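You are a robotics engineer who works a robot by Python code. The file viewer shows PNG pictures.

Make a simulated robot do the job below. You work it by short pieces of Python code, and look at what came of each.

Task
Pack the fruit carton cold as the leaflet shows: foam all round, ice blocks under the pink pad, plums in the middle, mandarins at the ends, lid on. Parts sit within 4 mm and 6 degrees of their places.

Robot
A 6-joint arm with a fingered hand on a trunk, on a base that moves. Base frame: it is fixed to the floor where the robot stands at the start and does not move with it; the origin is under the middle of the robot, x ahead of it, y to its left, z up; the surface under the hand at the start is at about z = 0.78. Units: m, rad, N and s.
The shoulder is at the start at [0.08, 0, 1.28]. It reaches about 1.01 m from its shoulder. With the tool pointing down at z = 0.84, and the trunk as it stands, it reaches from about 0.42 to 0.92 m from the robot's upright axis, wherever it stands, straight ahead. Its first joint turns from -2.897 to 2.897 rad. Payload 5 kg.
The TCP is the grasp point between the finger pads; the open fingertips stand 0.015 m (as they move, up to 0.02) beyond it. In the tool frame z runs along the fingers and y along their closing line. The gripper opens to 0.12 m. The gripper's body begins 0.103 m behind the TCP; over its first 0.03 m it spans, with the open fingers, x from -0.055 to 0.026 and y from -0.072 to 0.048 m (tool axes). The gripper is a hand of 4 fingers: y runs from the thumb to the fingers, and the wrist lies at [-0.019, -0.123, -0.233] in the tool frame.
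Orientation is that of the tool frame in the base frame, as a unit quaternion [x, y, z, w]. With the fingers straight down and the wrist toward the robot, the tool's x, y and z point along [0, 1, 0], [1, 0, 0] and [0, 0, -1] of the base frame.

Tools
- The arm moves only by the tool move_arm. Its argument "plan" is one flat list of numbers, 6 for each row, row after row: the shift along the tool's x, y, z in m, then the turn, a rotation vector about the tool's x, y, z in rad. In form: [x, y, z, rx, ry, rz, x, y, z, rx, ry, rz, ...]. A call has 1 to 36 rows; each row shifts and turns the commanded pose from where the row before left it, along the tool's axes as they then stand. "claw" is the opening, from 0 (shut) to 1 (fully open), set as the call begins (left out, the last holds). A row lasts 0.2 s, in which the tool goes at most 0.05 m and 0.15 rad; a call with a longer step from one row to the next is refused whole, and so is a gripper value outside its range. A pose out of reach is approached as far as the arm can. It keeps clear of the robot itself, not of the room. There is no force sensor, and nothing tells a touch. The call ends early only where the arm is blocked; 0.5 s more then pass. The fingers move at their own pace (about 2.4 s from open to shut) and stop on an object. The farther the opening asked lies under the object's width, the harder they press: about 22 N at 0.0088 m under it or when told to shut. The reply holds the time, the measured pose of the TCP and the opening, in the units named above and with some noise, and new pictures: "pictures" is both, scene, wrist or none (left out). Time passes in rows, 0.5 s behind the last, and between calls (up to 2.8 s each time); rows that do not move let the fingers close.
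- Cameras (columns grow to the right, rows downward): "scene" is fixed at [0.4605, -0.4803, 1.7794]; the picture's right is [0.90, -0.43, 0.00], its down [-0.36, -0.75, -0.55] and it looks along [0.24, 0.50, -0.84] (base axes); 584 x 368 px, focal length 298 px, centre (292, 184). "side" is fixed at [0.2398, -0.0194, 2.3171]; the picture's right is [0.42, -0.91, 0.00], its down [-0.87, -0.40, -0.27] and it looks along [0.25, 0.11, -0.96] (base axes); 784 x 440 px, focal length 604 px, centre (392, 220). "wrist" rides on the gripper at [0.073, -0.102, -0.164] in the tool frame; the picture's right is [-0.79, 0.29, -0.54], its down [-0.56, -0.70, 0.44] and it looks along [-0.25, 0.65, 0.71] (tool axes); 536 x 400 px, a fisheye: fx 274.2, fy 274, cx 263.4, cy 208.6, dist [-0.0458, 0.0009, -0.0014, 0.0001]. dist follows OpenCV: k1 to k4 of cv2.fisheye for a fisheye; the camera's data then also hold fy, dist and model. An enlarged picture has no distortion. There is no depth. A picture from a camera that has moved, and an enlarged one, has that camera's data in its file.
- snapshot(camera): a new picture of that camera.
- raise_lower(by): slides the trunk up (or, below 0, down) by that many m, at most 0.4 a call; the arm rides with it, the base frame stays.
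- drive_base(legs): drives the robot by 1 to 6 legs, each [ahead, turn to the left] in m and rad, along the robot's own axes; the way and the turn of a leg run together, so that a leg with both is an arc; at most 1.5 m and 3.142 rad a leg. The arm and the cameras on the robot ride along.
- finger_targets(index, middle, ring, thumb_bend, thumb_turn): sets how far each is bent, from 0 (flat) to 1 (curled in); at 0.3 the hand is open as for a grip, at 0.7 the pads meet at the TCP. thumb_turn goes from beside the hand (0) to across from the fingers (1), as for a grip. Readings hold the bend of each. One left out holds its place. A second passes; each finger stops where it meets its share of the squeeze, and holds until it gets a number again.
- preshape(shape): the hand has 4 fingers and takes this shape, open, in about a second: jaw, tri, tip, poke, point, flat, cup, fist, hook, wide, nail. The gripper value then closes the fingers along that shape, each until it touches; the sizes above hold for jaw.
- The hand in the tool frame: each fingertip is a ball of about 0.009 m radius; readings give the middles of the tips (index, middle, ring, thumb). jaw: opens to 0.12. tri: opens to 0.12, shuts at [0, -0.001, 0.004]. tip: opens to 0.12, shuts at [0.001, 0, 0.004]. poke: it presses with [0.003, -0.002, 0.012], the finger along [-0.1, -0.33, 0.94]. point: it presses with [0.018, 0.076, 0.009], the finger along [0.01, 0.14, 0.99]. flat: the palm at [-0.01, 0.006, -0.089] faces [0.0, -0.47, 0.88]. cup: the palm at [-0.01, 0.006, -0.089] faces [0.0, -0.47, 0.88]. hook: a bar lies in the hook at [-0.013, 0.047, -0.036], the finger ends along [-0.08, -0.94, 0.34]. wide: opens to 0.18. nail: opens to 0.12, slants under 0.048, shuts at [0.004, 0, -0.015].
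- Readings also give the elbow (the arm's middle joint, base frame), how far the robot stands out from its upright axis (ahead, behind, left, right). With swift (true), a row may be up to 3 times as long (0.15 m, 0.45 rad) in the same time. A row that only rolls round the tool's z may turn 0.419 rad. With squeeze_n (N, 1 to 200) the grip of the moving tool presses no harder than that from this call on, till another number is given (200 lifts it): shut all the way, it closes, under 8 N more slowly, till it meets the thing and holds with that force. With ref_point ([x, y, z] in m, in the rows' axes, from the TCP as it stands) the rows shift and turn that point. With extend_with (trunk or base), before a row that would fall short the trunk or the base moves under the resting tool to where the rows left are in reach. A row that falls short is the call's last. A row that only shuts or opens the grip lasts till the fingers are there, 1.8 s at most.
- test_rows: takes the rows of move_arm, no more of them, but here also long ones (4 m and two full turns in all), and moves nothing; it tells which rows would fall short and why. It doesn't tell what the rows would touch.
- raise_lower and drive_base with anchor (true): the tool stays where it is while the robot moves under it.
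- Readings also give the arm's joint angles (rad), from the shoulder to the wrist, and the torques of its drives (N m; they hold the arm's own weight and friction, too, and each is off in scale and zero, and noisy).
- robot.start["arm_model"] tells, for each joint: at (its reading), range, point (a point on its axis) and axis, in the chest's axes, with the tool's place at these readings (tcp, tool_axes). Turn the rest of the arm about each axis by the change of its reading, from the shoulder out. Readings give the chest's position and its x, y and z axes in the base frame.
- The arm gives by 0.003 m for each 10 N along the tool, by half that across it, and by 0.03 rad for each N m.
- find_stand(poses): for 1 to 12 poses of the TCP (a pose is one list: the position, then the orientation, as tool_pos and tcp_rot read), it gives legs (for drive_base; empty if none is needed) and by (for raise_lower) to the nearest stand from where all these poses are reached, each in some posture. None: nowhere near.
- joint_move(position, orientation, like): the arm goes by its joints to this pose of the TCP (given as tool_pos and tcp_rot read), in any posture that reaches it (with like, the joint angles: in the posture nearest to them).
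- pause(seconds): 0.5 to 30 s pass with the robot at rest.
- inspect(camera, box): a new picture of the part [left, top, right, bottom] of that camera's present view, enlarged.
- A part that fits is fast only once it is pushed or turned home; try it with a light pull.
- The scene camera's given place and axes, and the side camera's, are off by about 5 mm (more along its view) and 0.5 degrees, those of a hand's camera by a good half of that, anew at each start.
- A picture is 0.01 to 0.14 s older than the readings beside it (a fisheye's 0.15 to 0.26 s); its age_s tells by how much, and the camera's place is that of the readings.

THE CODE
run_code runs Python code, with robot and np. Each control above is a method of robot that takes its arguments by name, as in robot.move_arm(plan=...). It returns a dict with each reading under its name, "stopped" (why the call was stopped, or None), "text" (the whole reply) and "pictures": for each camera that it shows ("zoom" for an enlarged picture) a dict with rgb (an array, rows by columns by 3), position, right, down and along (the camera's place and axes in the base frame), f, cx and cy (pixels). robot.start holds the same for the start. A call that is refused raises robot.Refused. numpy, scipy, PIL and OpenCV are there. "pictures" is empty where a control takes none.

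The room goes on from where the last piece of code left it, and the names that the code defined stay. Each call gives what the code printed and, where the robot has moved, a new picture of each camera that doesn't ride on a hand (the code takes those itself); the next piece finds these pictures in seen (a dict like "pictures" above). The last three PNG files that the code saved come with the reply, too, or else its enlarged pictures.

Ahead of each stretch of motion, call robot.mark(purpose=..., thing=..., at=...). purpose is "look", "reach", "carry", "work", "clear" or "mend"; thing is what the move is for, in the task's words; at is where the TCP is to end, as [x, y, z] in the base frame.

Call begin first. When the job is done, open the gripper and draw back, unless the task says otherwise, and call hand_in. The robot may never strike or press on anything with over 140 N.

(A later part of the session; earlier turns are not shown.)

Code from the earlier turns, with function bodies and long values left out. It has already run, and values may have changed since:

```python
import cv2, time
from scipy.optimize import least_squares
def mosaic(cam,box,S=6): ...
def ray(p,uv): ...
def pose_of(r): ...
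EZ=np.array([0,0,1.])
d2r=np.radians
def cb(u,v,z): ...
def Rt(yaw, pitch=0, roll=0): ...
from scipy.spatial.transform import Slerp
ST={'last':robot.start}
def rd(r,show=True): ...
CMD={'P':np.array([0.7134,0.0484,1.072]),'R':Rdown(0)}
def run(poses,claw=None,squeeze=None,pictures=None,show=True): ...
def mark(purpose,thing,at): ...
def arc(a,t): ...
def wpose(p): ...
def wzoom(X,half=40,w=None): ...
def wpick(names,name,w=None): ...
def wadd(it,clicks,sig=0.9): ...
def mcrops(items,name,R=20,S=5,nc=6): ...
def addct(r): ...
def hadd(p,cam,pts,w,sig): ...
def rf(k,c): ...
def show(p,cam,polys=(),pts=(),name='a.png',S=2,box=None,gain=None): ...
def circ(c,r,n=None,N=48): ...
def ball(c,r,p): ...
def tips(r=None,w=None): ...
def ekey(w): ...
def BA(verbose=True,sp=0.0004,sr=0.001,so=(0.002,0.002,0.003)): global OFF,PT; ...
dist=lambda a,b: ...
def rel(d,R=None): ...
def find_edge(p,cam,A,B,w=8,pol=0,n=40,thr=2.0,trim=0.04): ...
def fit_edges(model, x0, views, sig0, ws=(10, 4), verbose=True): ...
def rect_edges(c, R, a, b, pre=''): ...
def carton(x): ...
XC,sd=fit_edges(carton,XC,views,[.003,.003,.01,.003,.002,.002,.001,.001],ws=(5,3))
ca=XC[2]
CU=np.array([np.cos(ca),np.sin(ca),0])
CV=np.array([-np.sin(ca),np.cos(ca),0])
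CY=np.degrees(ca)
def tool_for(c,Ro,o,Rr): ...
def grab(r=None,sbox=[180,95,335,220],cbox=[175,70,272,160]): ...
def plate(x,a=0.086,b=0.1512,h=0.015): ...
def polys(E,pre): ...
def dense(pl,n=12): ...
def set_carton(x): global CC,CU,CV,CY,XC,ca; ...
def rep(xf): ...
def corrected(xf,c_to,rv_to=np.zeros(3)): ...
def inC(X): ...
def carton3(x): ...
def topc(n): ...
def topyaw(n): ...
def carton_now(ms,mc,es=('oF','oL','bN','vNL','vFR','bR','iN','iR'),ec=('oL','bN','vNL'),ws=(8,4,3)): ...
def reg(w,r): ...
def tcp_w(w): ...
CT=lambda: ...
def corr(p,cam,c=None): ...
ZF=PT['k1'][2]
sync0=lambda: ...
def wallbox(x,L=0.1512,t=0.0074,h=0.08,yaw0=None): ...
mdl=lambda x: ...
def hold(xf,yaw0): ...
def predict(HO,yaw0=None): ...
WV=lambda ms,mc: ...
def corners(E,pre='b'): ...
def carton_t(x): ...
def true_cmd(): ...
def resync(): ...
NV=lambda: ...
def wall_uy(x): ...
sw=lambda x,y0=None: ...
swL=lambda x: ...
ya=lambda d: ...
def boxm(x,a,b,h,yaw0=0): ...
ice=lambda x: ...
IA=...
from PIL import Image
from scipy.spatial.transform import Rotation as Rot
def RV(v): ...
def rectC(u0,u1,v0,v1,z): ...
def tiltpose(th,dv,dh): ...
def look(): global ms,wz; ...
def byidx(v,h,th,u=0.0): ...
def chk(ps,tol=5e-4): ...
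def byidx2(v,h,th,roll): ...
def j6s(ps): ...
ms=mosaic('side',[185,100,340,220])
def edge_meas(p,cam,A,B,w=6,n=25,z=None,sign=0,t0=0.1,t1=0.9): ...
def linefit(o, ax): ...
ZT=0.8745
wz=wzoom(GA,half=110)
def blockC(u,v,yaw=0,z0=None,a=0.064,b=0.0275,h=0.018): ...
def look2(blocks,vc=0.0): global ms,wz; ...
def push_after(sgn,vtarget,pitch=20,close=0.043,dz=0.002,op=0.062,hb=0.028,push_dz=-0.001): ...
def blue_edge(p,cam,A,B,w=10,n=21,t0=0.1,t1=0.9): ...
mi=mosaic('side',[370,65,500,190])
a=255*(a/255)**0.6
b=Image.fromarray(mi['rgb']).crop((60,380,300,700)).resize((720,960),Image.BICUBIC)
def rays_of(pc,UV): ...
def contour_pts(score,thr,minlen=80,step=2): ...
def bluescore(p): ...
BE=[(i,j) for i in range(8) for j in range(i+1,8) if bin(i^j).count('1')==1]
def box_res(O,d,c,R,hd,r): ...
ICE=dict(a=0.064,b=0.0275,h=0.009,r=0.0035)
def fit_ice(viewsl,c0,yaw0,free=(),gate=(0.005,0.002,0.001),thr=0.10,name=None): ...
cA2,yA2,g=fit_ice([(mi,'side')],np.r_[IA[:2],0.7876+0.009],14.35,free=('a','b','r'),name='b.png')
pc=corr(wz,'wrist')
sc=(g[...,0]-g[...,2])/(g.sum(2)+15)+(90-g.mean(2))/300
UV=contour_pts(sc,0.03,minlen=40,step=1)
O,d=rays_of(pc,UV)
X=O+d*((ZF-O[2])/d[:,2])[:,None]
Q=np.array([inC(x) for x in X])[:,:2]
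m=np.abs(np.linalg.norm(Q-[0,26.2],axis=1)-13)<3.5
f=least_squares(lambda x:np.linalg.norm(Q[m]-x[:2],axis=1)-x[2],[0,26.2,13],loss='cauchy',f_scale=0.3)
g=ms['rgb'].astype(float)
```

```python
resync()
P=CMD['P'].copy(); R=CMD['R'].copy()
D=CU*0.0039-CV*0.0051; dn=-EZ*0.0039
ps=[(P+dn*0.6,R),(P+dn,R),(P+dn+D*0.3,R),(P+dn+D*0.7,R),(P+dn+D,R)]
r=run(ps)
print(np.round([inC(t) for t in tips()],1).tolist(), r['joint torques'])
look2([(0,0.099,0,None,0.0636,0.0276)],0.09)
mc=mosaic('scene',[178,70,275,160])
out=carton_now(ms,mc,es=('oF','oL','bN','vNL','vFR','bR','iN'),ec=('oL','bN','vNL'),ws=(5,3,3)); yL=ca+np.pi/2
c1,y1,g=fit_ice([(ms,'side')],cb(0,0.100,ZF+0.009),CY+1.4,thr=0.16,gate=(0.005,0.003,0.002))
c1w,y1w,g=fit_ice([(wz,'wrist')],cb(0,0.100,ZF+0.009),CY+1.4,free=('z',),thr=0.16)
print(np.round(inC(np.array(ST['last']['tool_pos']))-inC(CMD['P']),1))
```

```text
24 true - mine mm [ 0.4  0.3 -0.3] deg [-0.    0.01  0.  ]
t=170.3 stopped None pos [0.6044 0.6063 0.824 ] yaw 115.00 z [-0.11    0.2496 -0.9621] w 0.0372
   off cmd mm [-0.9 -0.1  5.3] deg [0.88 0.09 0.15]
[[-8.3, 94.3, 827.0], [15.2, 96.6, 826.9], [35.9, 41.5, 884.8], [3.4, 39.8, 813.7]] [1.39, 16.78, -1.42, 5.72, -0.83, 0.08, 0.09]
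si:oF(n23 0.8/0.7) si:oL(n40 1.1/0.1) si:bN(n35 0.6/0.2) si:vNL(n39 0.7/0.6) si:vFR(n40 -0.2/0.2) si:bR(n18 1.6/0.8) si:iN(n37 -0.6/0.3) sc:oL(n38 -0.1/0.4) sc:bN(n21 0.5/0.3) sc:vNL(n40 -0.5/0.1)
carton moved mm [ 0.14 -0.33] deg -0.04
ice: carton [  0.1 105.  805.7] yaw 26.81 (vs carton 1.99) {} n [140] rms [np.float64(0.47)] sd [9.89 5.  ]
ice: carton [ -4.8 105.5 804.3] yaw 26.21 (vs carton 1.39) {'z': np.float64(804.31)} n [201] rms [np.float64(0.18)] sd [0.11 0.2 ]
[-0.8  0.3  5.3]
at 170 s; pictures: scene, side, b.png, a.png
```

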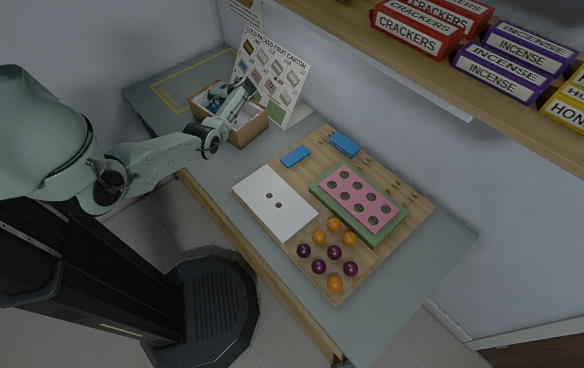

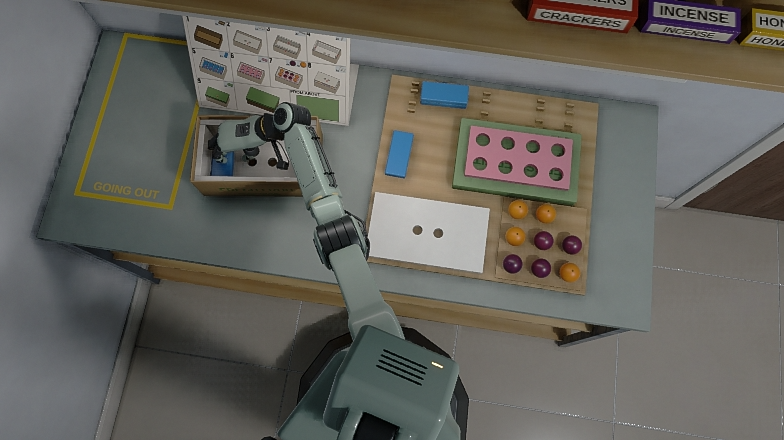

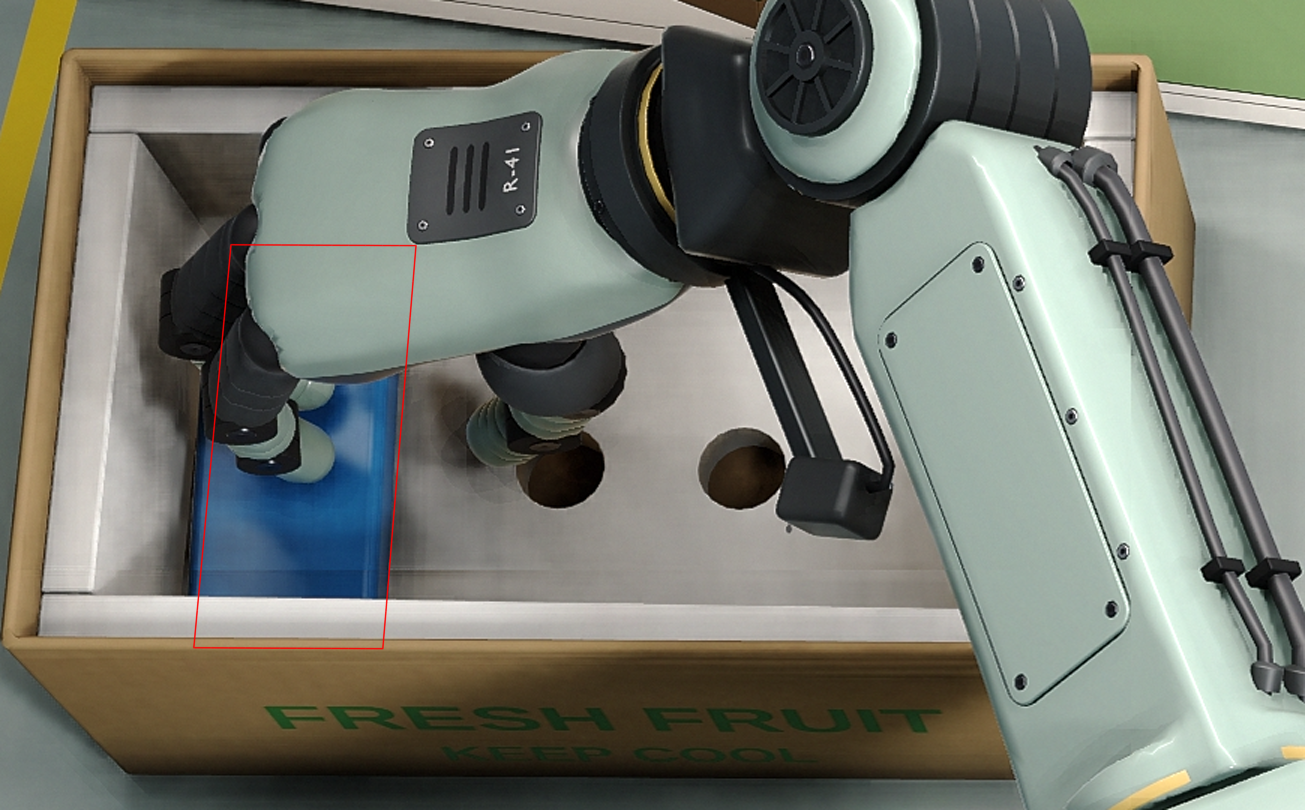

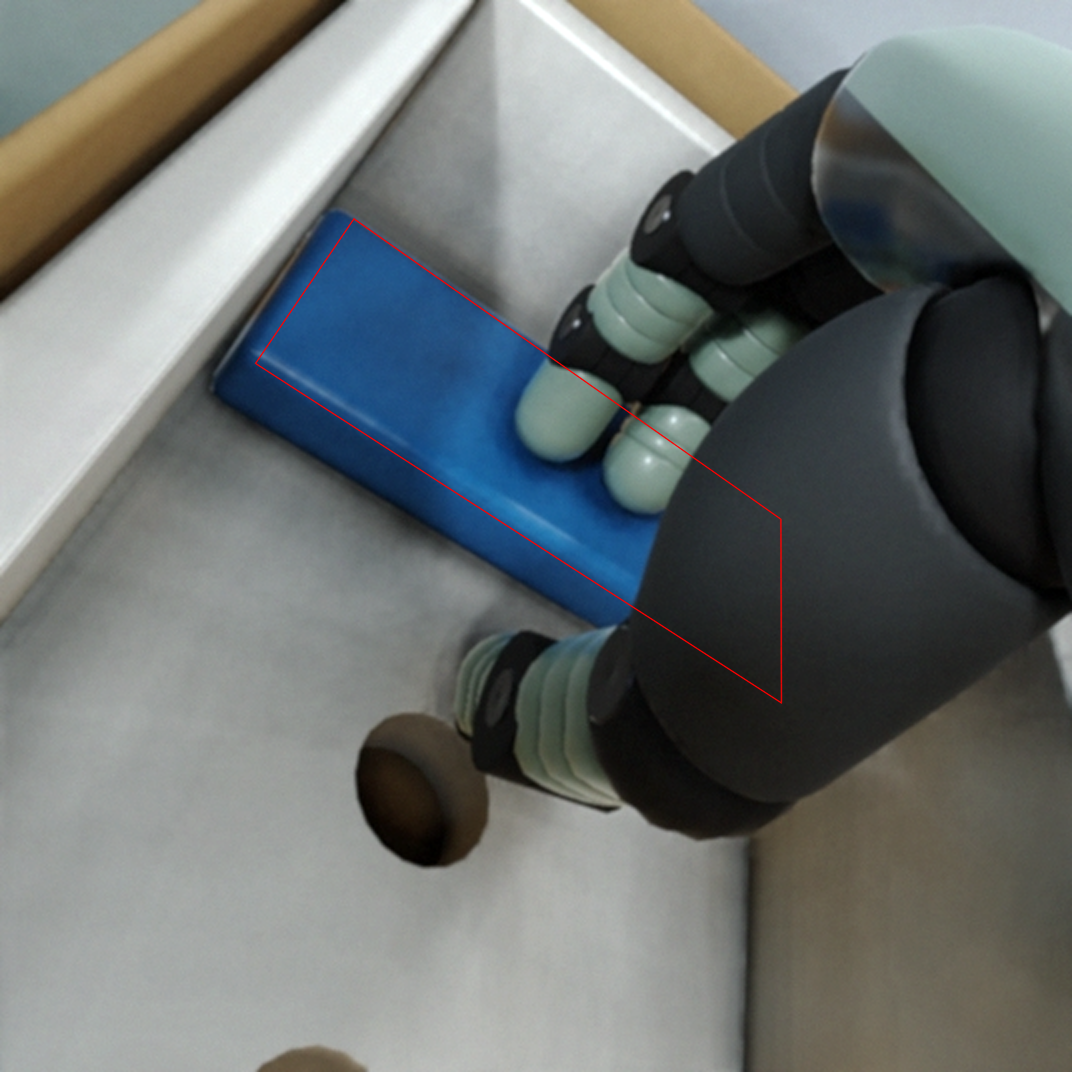

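```python
resync()
P0_=CMD['P'].copy(); R0_=CMD['R'].copy()
Rf=Rt(CY+90,-5)
tfo=np.array([0,0.068,0.0045])
Fc=cb(-0.004,0.102,ZF+0.027)          # ball centres when they just touch the block's top
Pf=Fc-Rf@tfo
sl=Slerp([0,1],Rot.from_matrix([R0_,Rf]))
ps=[]
for s,h in ((0.12,0.008),(0.35,0.013),(0.6,0.013),(0.8,0.012),(0.95,0.011),(1,0.010),(1,0.008),(1,0.005),(1,0.0025)):
    ps.append((P0_+(Pf-P0_)*s+EZ*h,sl(s).as_matrix()))
chk(ps)
r=run(ps,claw=1.0)
print(np.round([inC(t) for t in tips()],1).tolist(), r['joint torques'])
look2([(0,0.099,0,None,0.0636,0.0276)],0.09)
```

```text
24 true - mine mm [-0.2 -0.2 -0. ] deg [-0.  0.  0.]
rows 9 err 0.0000 j6 1.39 elbow bend 0.73 elbow z 1.06
t=172.6 stopped None pos [0.6119 0.5742 0.8248] yaw 114.62 z [-0.0387  0.0836 -0.9958] w 0.1134
   off cmd mm [0.  1.1 0. ] deg [ 0.25  0.14 -0.2 ]
[[-14.4, 103.3, 827.3], [8.2, 104.1, 826.1], [29.3, 20.9, 889.0], [-5.2, -34.5, 815.5]] [0.5, 20.32, -1.76, 8.56, 1.99, 0.13, 0.14]
at 175 s; pictures: scene, side, b.png, a.png
```

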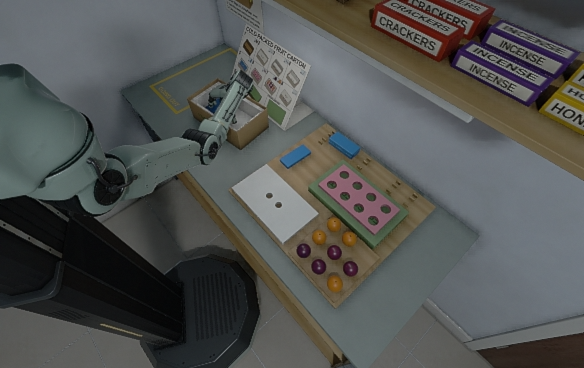

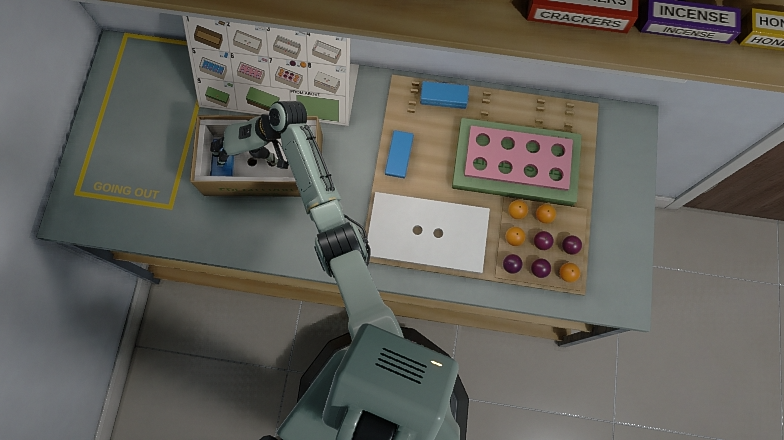

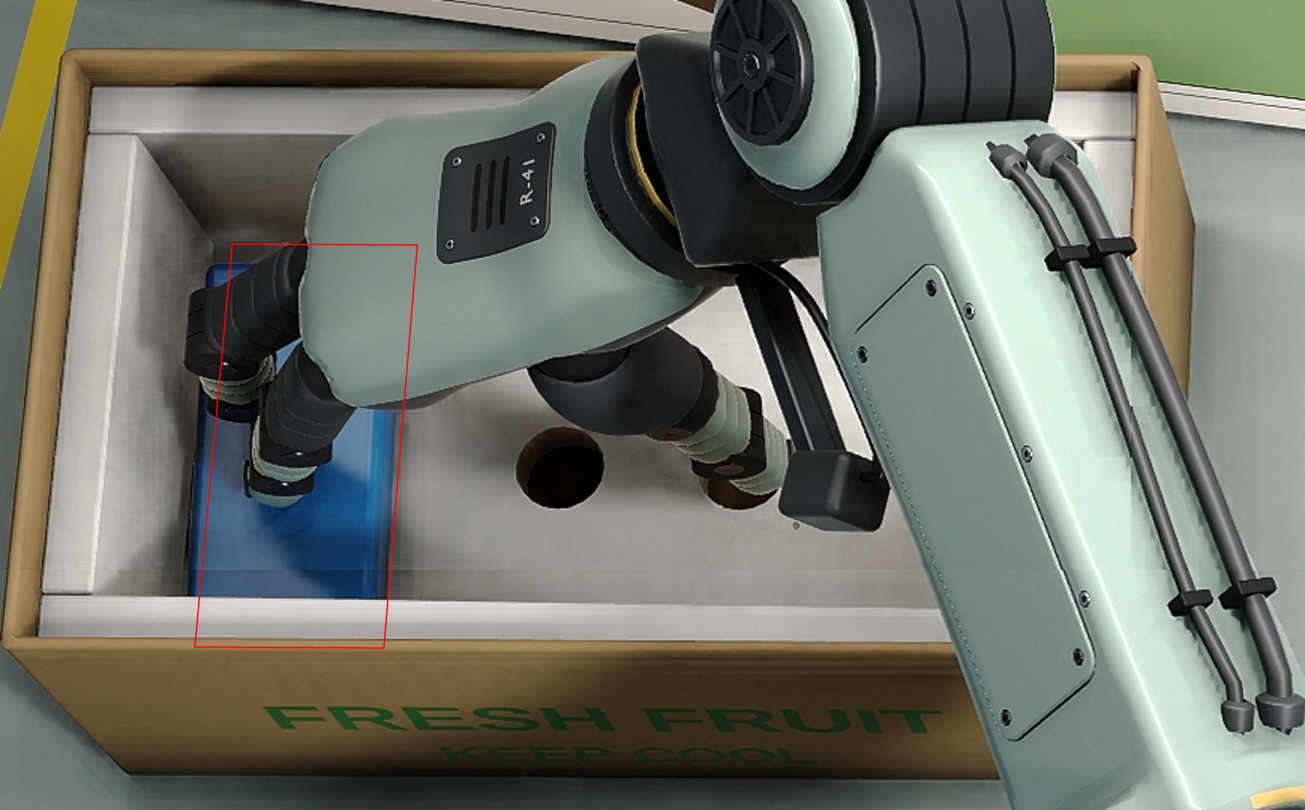

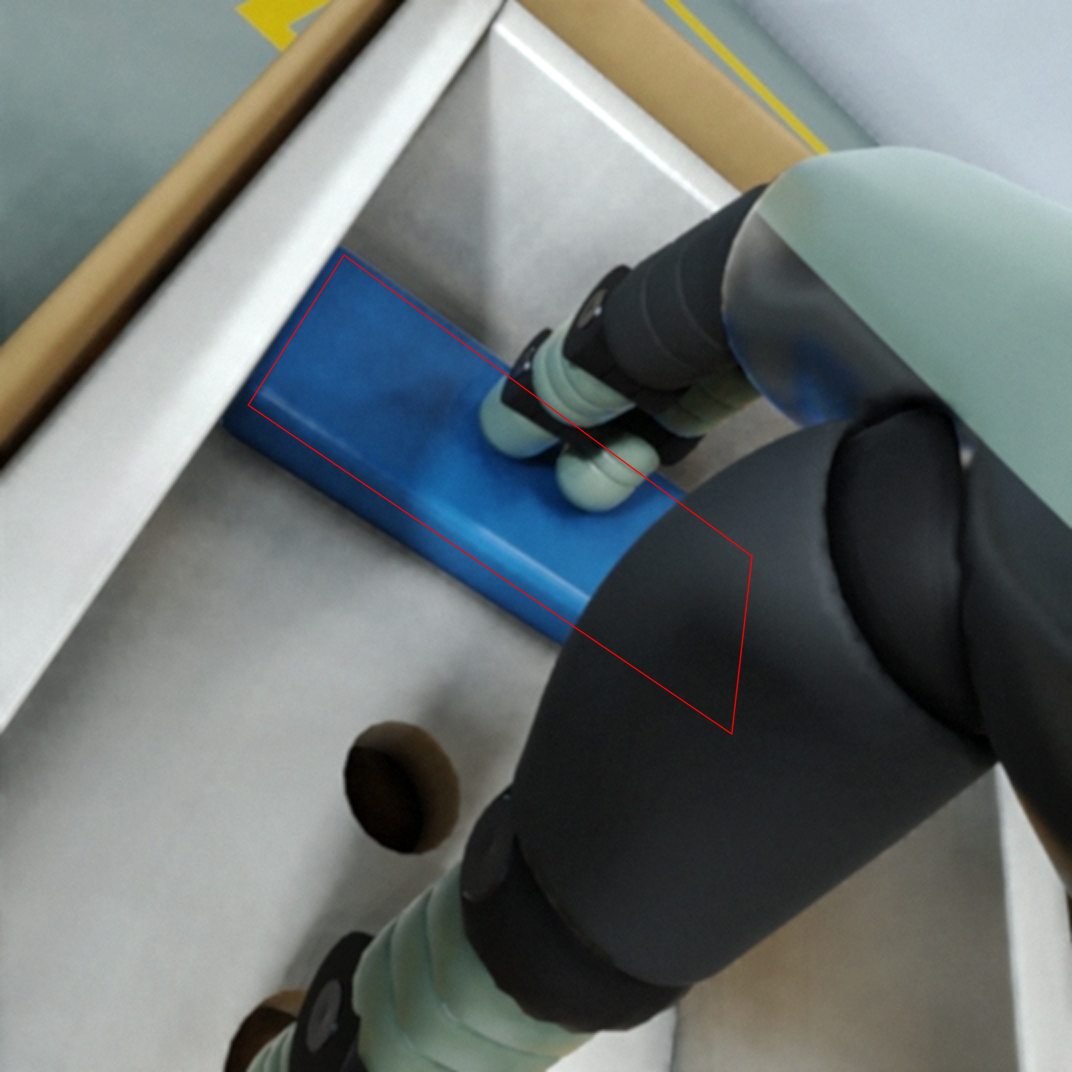

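```python
c1,y1,g=fit_ice([(ms,'side')],cb(-0.005,0.104,ZF+0.009),CY+1.4,thr=0.2,gate=(0.004,0.002,0.0015))
resync()
P0_=CMD['P'].copy(); R0_=CMD['R'].copy()
ti=np.array(ST['last']['fingertips'][0]); I0=P0_+R0_@ti
Rf=Rt(CY+90,-5,-17); sl=Slerp([0,1],Rot.from_matrix([R0_,Rf]))
I1=cb(-0.001,0.103,ZF+0.027); D=CU*0.0053-CV*0.0055; dn=-EZ*0.003
ps=[]
for s,h in ((0.25,0.005),(0.6,0.005),(0.9,0.004),(1,0.001)):
    R=sl(s).as_matrix(); I=I0+(I1-I0)*s; I[2]=I1[2]+h; ps.append((I-R@ti,R))
P=I1-Rf@ti
ps+=[(P+dn*0.7,Rf),(P+dn,Rf),(P+dn+D*0.3,Rf),(P+dn+D*0.7,Rf),(P+dn+D,Rf)]
chk(ps)
r=run(ps)
print(np.round([inC(t) for t in tips()],1).tolist(), r['joint torques'])
look2([(0,0.099,0,None,0.0636,0.0276)],0.09)
mc=mosaic('scene',[178,70,275,160])
out=carton_now(ms,mc,es=('oF','oL','bN','vNL','vFR','bR','iN'),ec=('oL','bN','vNL'),ws=(5,3,3)); yL=ca+np.pi/2
c1,y1,g=fit_ice([(ms,'side')],cb(-0.002,0.101,ZF+0.009),CY+1.0,thr=0.2,gate=(0.005,0.003,0.002))
```

```text
ice: carton [ -5.  104.8 805.7] yaw 26.69 (vs carton 1.87) {} n [113] rms [np.float64(0.51)] sd [8.96 4.51]
24 true - mine mm [0.1 0.1 0.4] deg [-0.    0.   -0.02]
rows 9 err 0.0000 j6 1.35 elbow bend 0.96 elbow z 1.01
t=180.3 stopped None pos [0.629  0.5766 0.8237] yaw 115.15 z [ 0.2236  0.2098 -0.9518] w 0.1127
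   off cmd mm [-1.2  0.6  2.1] deg [0.61 0.34 0.33]
[[2.0, 100.2, 824.6], [25.3, 98.6, 830.2], [25.5, 15.0, 894.5], [12.8, -39.5, 813.6]] [1.19, 17.77, -1.49, 8.19, 0.23, 0.45, 0.09]
si:oF(n38 0.2/0.6) si:oL(n40 0.9/0.1) si:bN(n33 0.6/0.2) si:vNL(n40 1.0/0.7) si:vFR(n40 -0.0/0.1) si:bR(n28 1.0/0.4) si:iN(n28 -0.6/0.2) sc:oL(n33 0.4/0.5) sc:bN(n27 0.4/0.2) sc:vNL(n40 -0.4/0.1)
carton moved mm [0.02 0.06] deg -0.02
ice: carton [ -3.9 104.4 805.7] yaw 26.59 (vs carton 1.78) {} n [155] rms [np.float64(1.12)] sd [0.06 0.05]
at 184 s; pictures: scene, side, b.png, a.png
```

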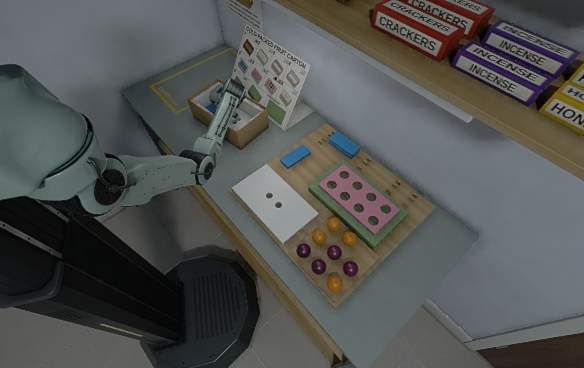

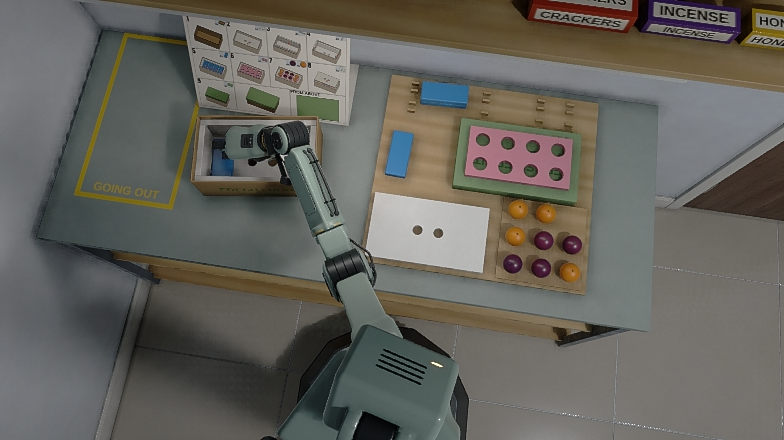

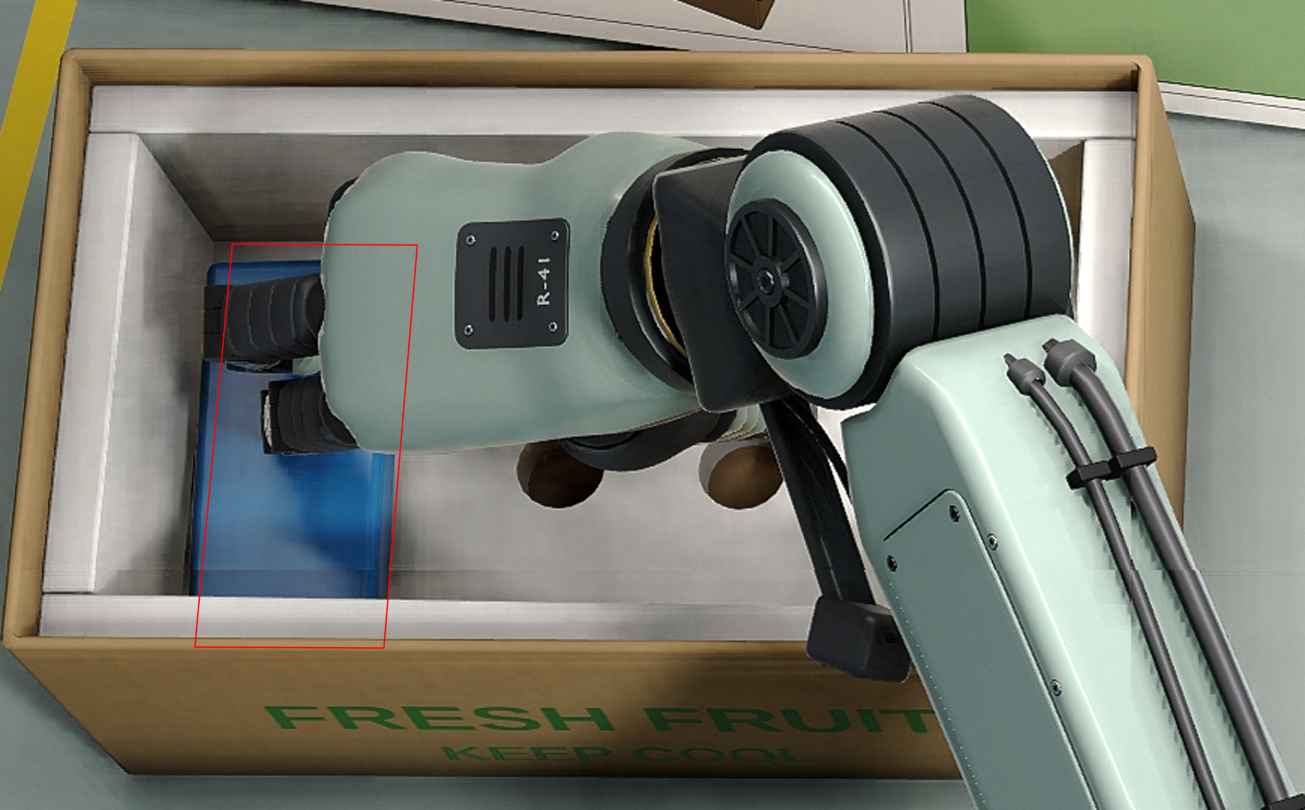

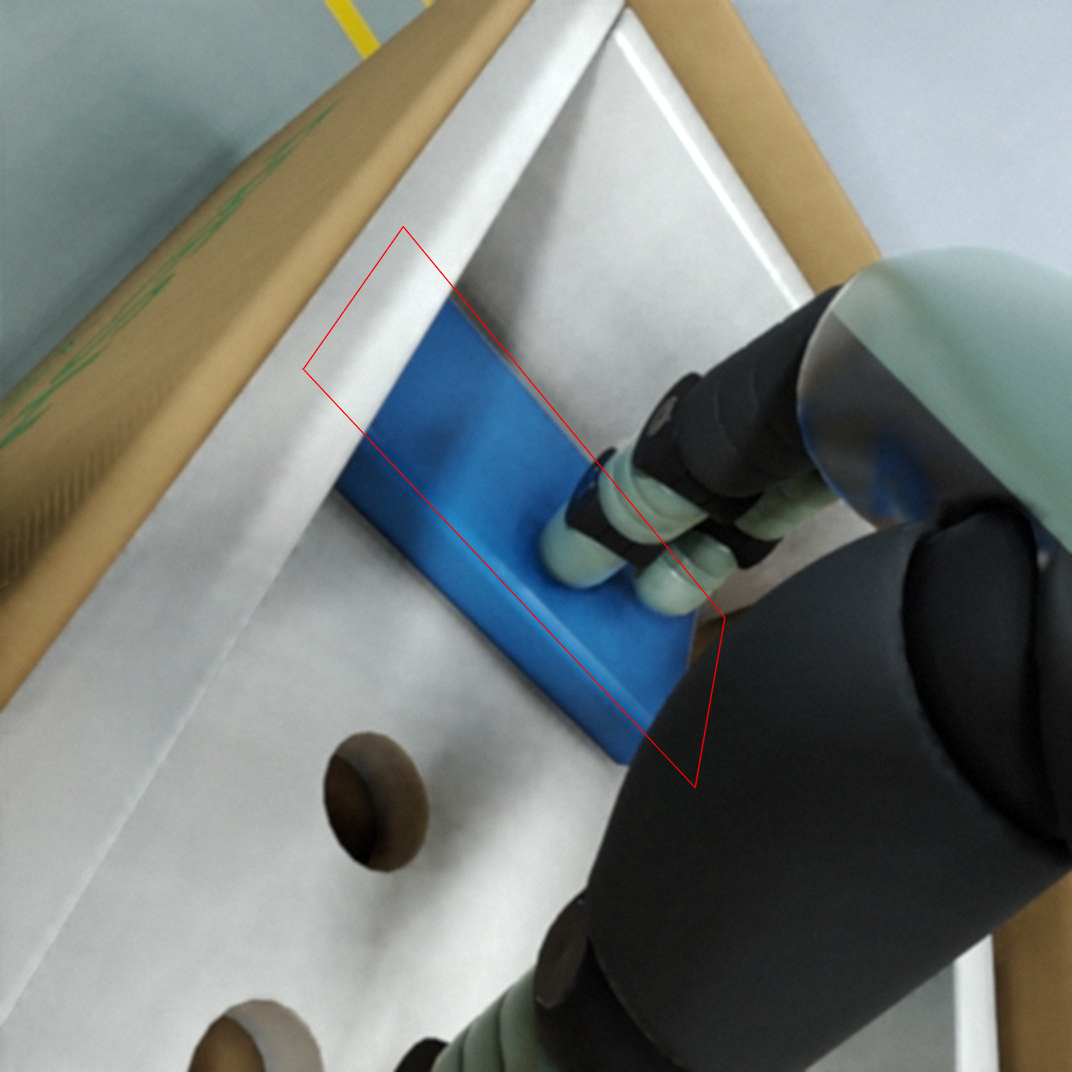

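```python
resync()
P=CMD['P'].copy(); R=CMD['R'].copy()
D=CU*0.0038-CV*0.0050; dn=-EZ*0.001
ps=[(P+dn+D*0.2,R),(P+dn+D*0.6,R),(P+dn+D,R)]
r=run(ps)
print(np.round([inC(t) for t in tips()],1).tolist(), r['joint torques'])
look2([(0,0.099,0,None,0.0636,0.0276)],0.09)
mc=mosaic('scene',[178,70,275,160])
out=carton_now(ms,mc,es=('oF','oL','bN','vNL','vFR','bR','iN'),ec=('oL','bN','vNL'),ws=(5,3,3)); yL=ca+np.pi/2
c1,y1,g=fit_ice([(ms,'side')],cb(-0.002,0.101,ZF+0.009),CY+1.0,thr=0.14,gate=(0.005,0.003,0.0015),name='c.png')
Image.open('c.png').crop((100,180,400,480)).resize((900,900),Image.NEAREST).save('c.png')
```

```text
24 true - mine mm [ 1.2 -1.8 -1. ] deg [-0.02 -0.02  0.01]
t=188.3 stopped None pos [0.6332 0.5755 0.8268] yaw 115.09 z [ 0.2206  0.2149 -0.9514] w 0.1127
   off cmd mm [-3.8  4.2  7.1] deg [0.95 0.55 0.27]
[[7.3, 91.3, 825.0], [28.7, 95.8, 833.8], [28.8, 11.7, 897.5], [16.1, -42.2, 816.2]] [1.87, 16.21, -1.29, 6.52, -1.01, 0.14, -0.05]
si:oF(n36 -0.1/0.6) si:oL(n40 1.1/0.1) si:bN(n35 0.5/0.3) si:vNL(n40 0.9/0.7) si:vFR(n40 -0.2/0.1) si:bR(n29 0.7/0.5) si:iN(n30 -0.6/0.2) sc:oL(n30 -0.3/0.4) sc:bN(n29 0.4/0.3) sc:vNL(n40 -0.2/0.0)
carton moved mm [ 0.21 -0.43] deg -0.03
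ice: carton [ -3.6 104.2 805.7] yaw 26.1 (vs carton 1.32) {} n [210] rms [np.float64(0.44)] sd [0.07 0.04]
at 192 s; pictures: scene, side, b.png, a.png, c.png
```

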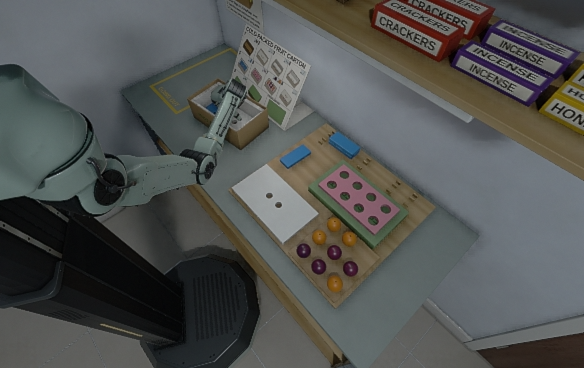

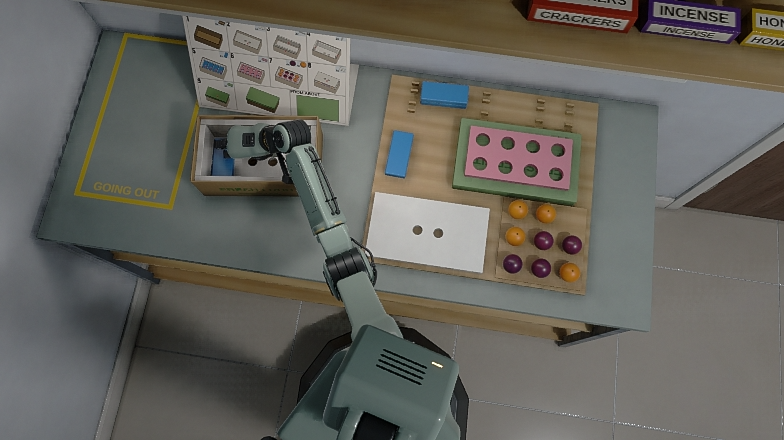

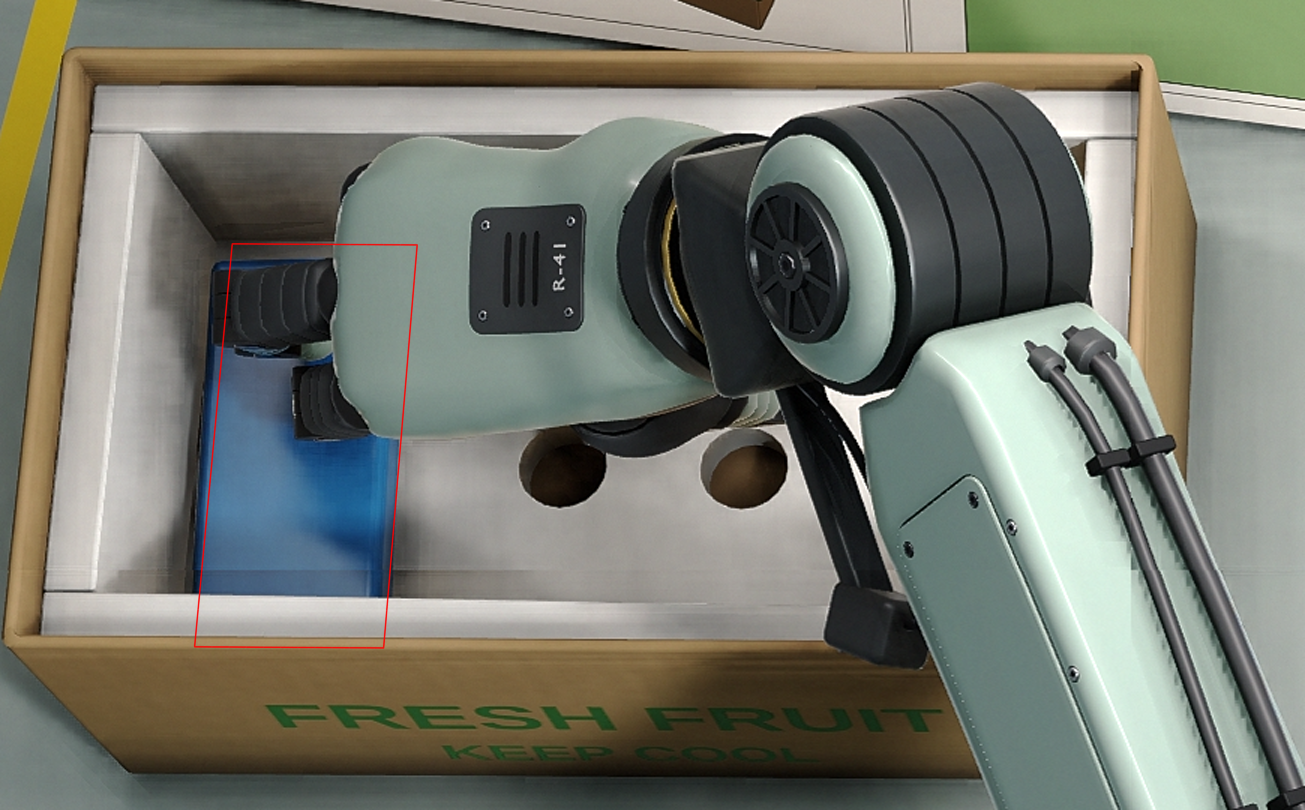

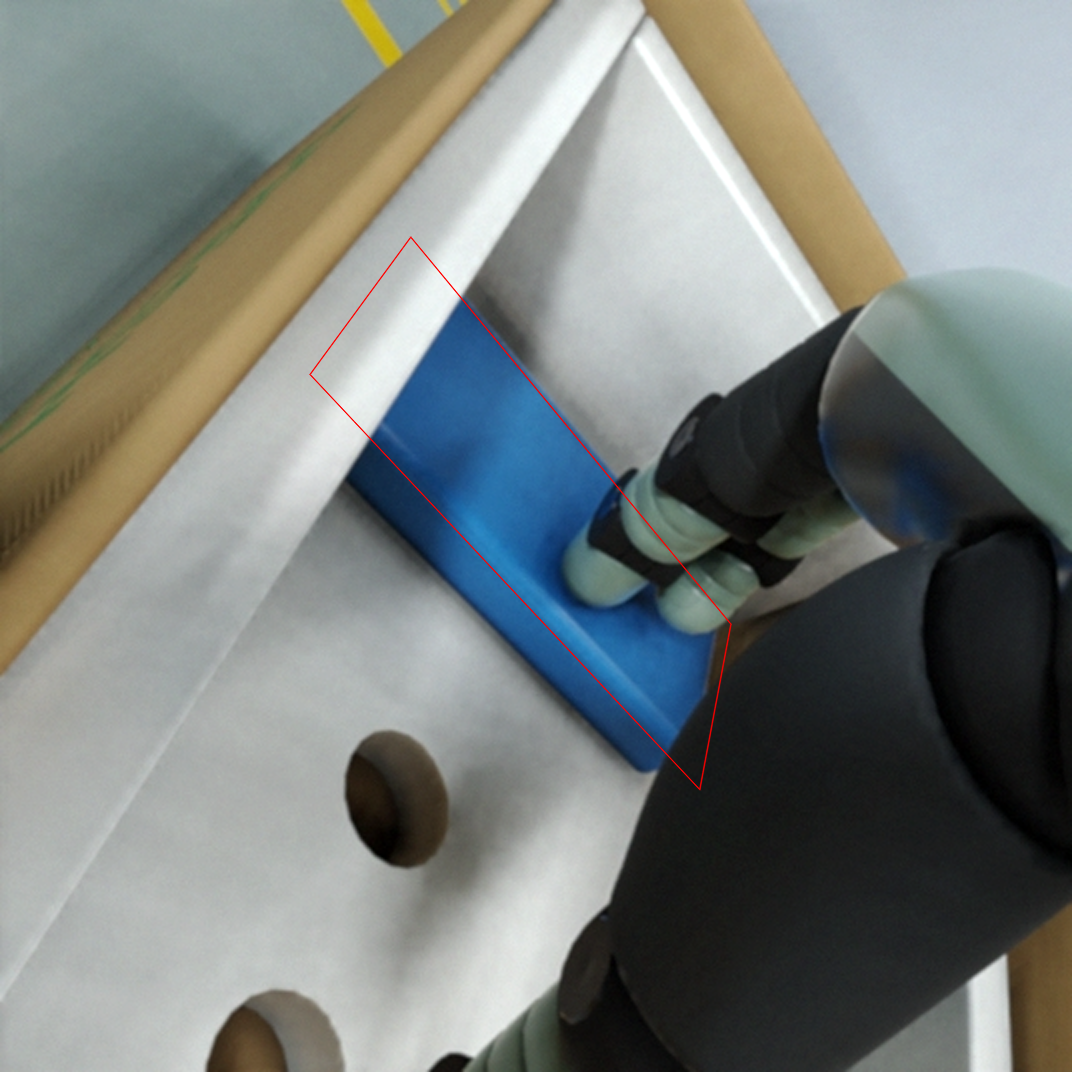

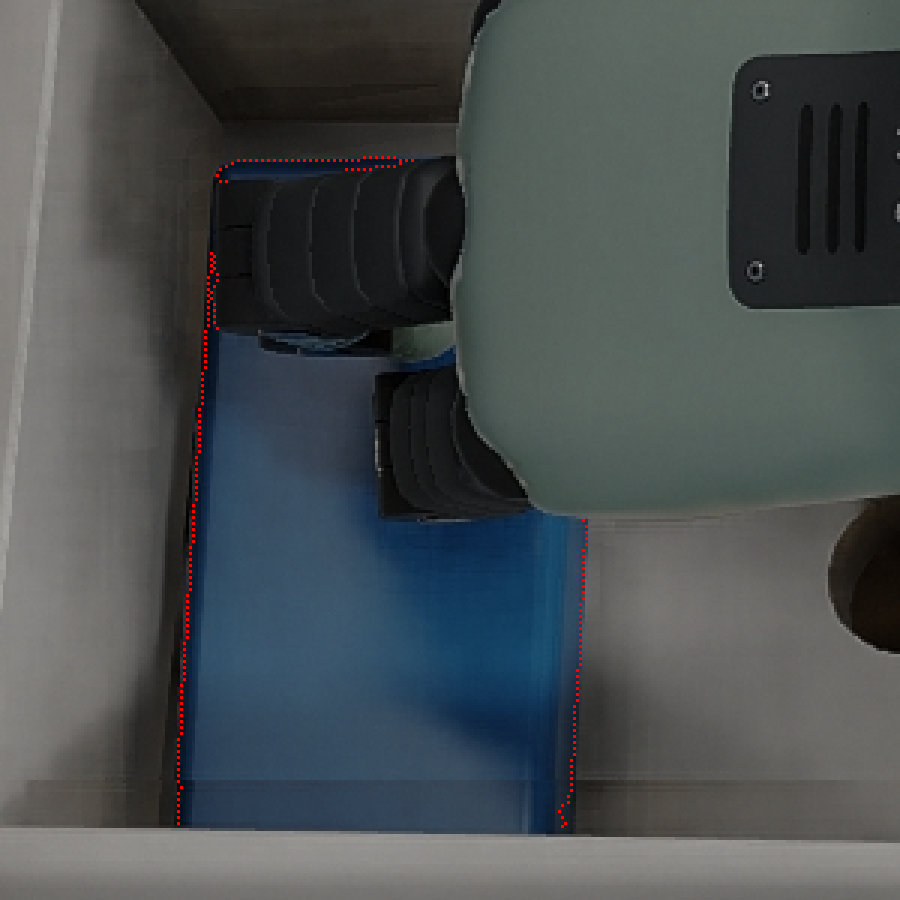

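```python
Pm,Rm_=pose_of(ST['last'])
R0_=CMD['R'].copy(); P0_=CMD['P'].copy()
Rf=Rt(CY+90,-14,-5); sl=Slerp([0,1],Rot.from_matrix([R0_,Rf]))
tpt=np.array([0.018,0.0747,0.0])      # ball centre of the stretched index
Pf=cb(-0.002,0.105,ZF+0.027+0.022)-Rf@tpt
print(inC(P0_),inC(Pf), 'thumb now would be',inC(Pf+Rf@np.array([0,-0.07,0.002])))
ps=[(P0_+EZ*0.012,R0_)]+[(P0_+EZ*0.012+(Pf-P0_-EZ*0.012)*s,sl(s).as_matrix()) for s in (0.3,0.7,1.0)]
chk(ps)
print([np.round(inC(P+R@np.array([0,-0.07,0.002])))[2] for P,R in ps],[np.round(inC(P+R@np.array([-0.012,0.068,0.005])))[1:].tolist() for P,R in ps])
```

```text
[ 17.8124  22.0868 819.667 ] [ 15.9315  32.1394 829.1584] thumb now would be [ 16.1058 -35.2993 810.2906]
rows 4 err 0.0000 j6 1.27 elbow bend 0.88 elbow z 1.01
[np.float64(824.0), np.float64(820.0), np.float64(814.0), np.float64(810.0)] [[90.0, 836.0], [93.0, 838.0], [96.0, 840.0], [99.0, 842.0]]
at 192 s; pictures: none, as the robot has not moved
```

```python
r=run([(P0_+EZ*0.008,R0_),(P0_+EZ*0.016+CV*0.002,R0_)])
r=robot.preshape(shape='point'); rd(r)
print(r['fingertips'],r['bend'],np.round([inC(t) for t in tips()],1).tolist(), r['joint torques'])
look2([(0,0.099,0,None,0.0636,0.0276)],0.09)
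```

```text
t=195.3 stopped None pos [0.6345 0.5754 0.8368] yaw 114.94 z [ 0.2284  0.1986 -0.9531] w 0.1139
   off cmd mm [-1.7  2.3  1.1] deg [0.   0.11 0.11]
t=197.0 stopped None pos [0.6346 0.5755 0.8369] yaw 114.94 z [ 0.2303  0.1989 -0.9526] w 0.0
[[0.0184, 0.0796, -0.0023], [-0.0117, -0.0093, -0.062], [-0.0317, -0.0134, -0.0692], [0.0244, 0.0412, -0.0328]] [0.25, 0.97, 0.97, 0.99, 0.6] [[-1.1, 106.4, 840.7], [10.5, 12.2, 898.6], [27.5, 7.0, 910.9], [-15.6, 65.8, 864.6]] [0.58, 19.91, -1.75, 8.84, 1.91, 0.63, 0.15]
at 197 s; pictures: scene, side, b.png, a.png
```

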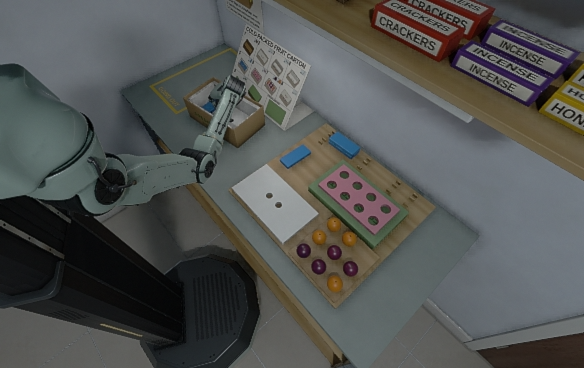

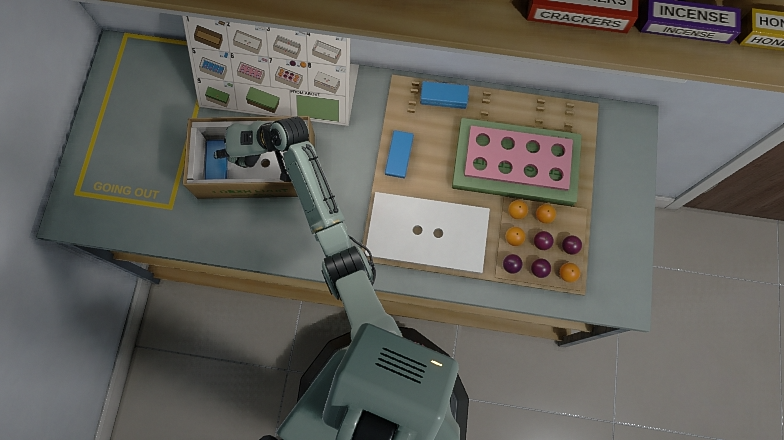

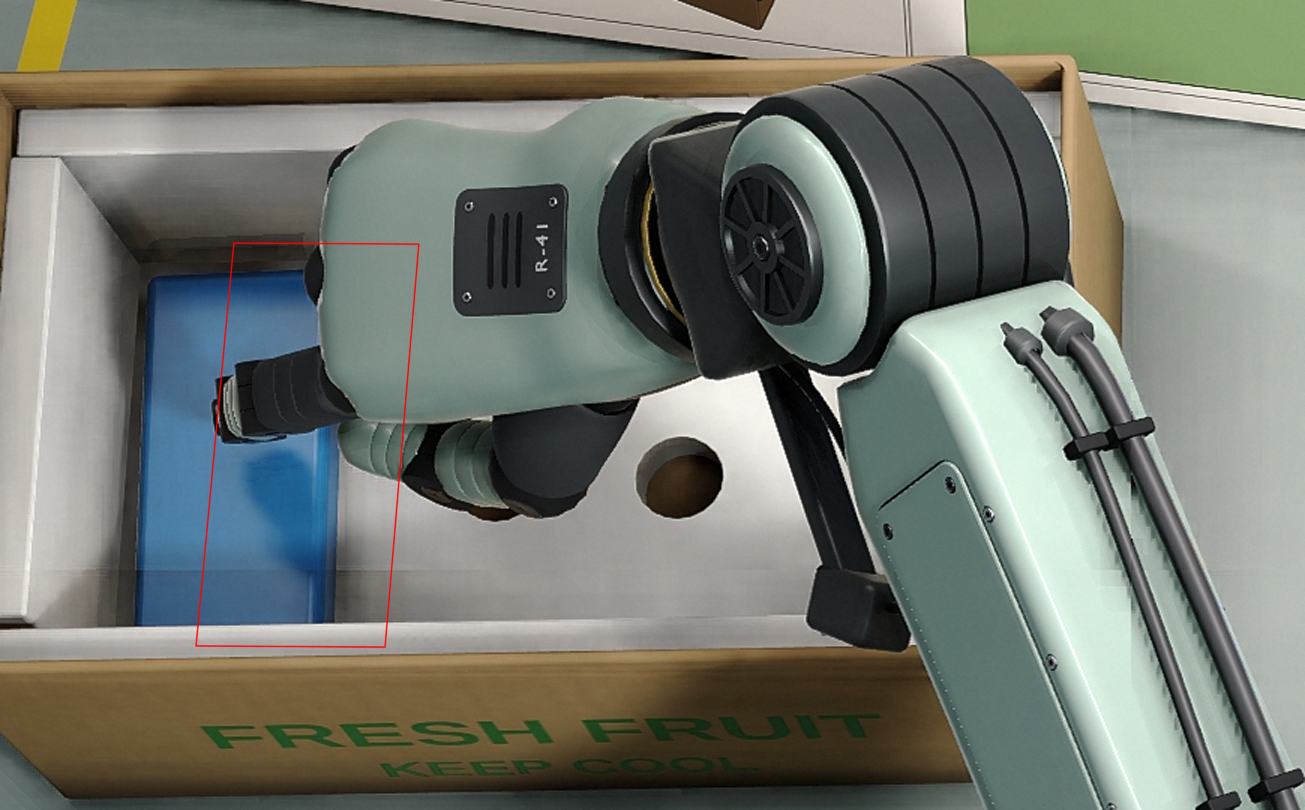

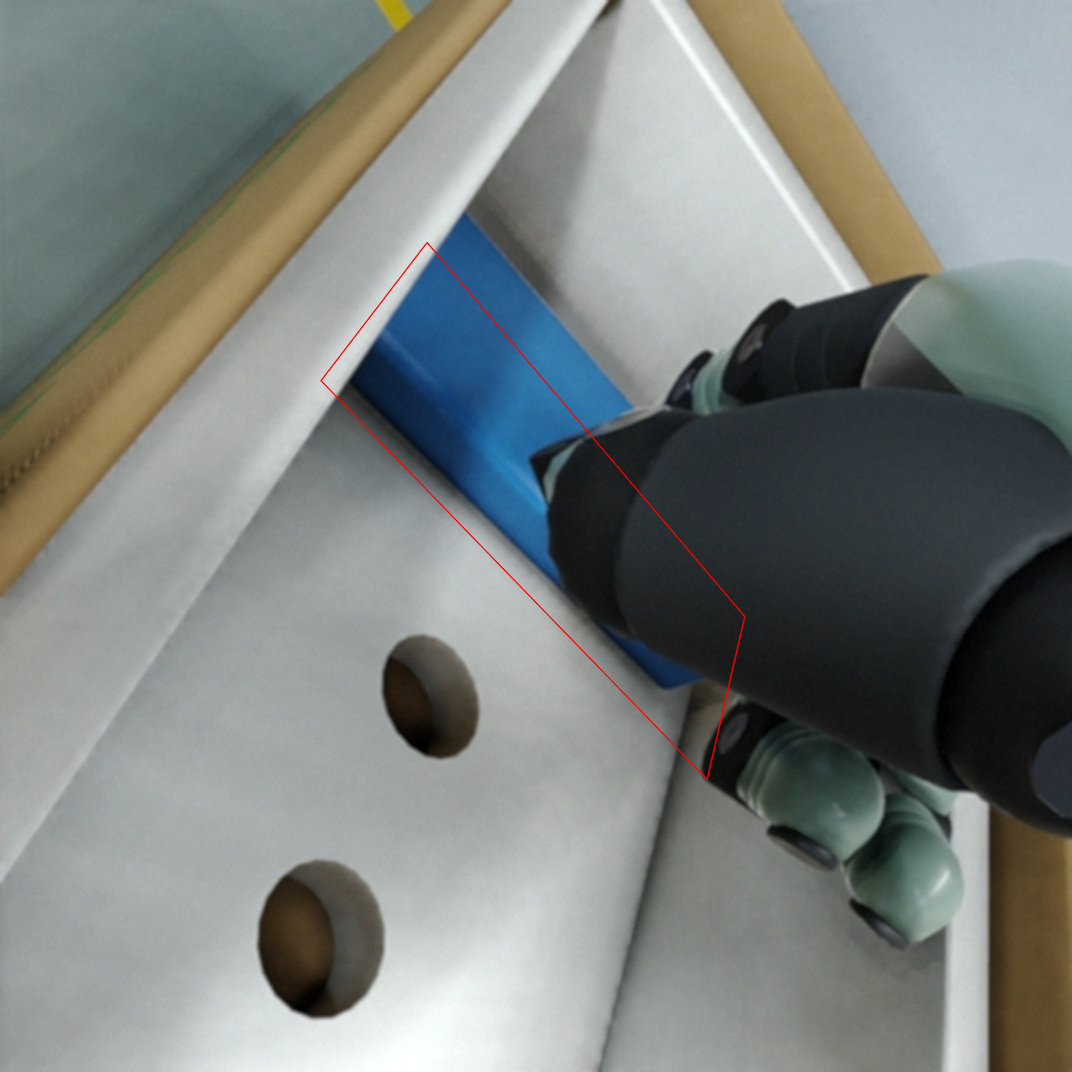

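```python
SB=[172,100,340,220]
def refit(dv=0.0,dyaw=0.0,du=0.0,ws=(10,4,3)):
    global ms,mc,yL
    ms=mosaic('side',SB); mc=mosaic('scene',[178,70,275,160])
    XC[:2]+=CV[:2]*dv+CU[:2]*du; XC[2]+=d2r(dyaw)
    carton_now(ms,mc,es=('oF','oL','bN','vNL','vFR','bR','iN'),ec=('oL','bN','vNL'),ws=ws); yL=ca+np.pi/2
refit(0.021,1.3,-0.003)
print(XC,CY,'from start',np.round(XC[:2]-[0.6255,0.5526],4))
c1,y1,g=fit_ice([(ms,'side')],cb(-0.002,0.101,ZF+0.009),CY+1.0,thr=0.14,gate=(0.006,0.003,0.0015))
E=carton(XC)
show(ms,'side',polys=[dense(np.array(E[k])) for k in ('oF','oL','bN','vNL','vFR','bR','iN')]+blockC(0,0.099,0,None,0.0636,0.0276)[:1],name='b.png',S=1.5,box=(30,60,950,620))
Image.fromarray(mc['rgb']).resize((1168,1472),Image.LANCZOS).crop((0,50,1168,1050)).save('a.png')
print(np.round([inC(t) for t in tips()],1).tolist())
```

```text
si:oF(n37 0.6/0.5) si:oL(n40 0.7/0.2) si:bN(n36 0.6/0.2) si:vNL(n32 0.7/0.7) si:vFR(n39 0.0/0.1) si:bR(n18 1.3/0.3) si:iN(n33 -0.6/0.2) sc:oL(n37 0.6/0.5) sc:bN(n29 0.4/0.2) sc:vNL(n40 -0.5/0.0)
carton moved mm [-1.12 -0.78] deg 0.15
[0.6179 0.5604 0.4578 0.8911 0.0904 0.1552 0.0025 0.7769] 26.232743755104487 from start [-0.0076  0.0078]
ice: carton [ -1.2 101.3 805.7] yaw 27.72 (vs carton 1.48) {} n [232] rms [np.float64(0.29)] sd [0.05 0.04]
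[[5.2, 86.1, 840.7], [14.4, -8.4, 898.6], [31.3, -14.0, 910.9], [-10.4, 45.8, 864.6]]
at 197 s; pictures: b.png, a.png
```

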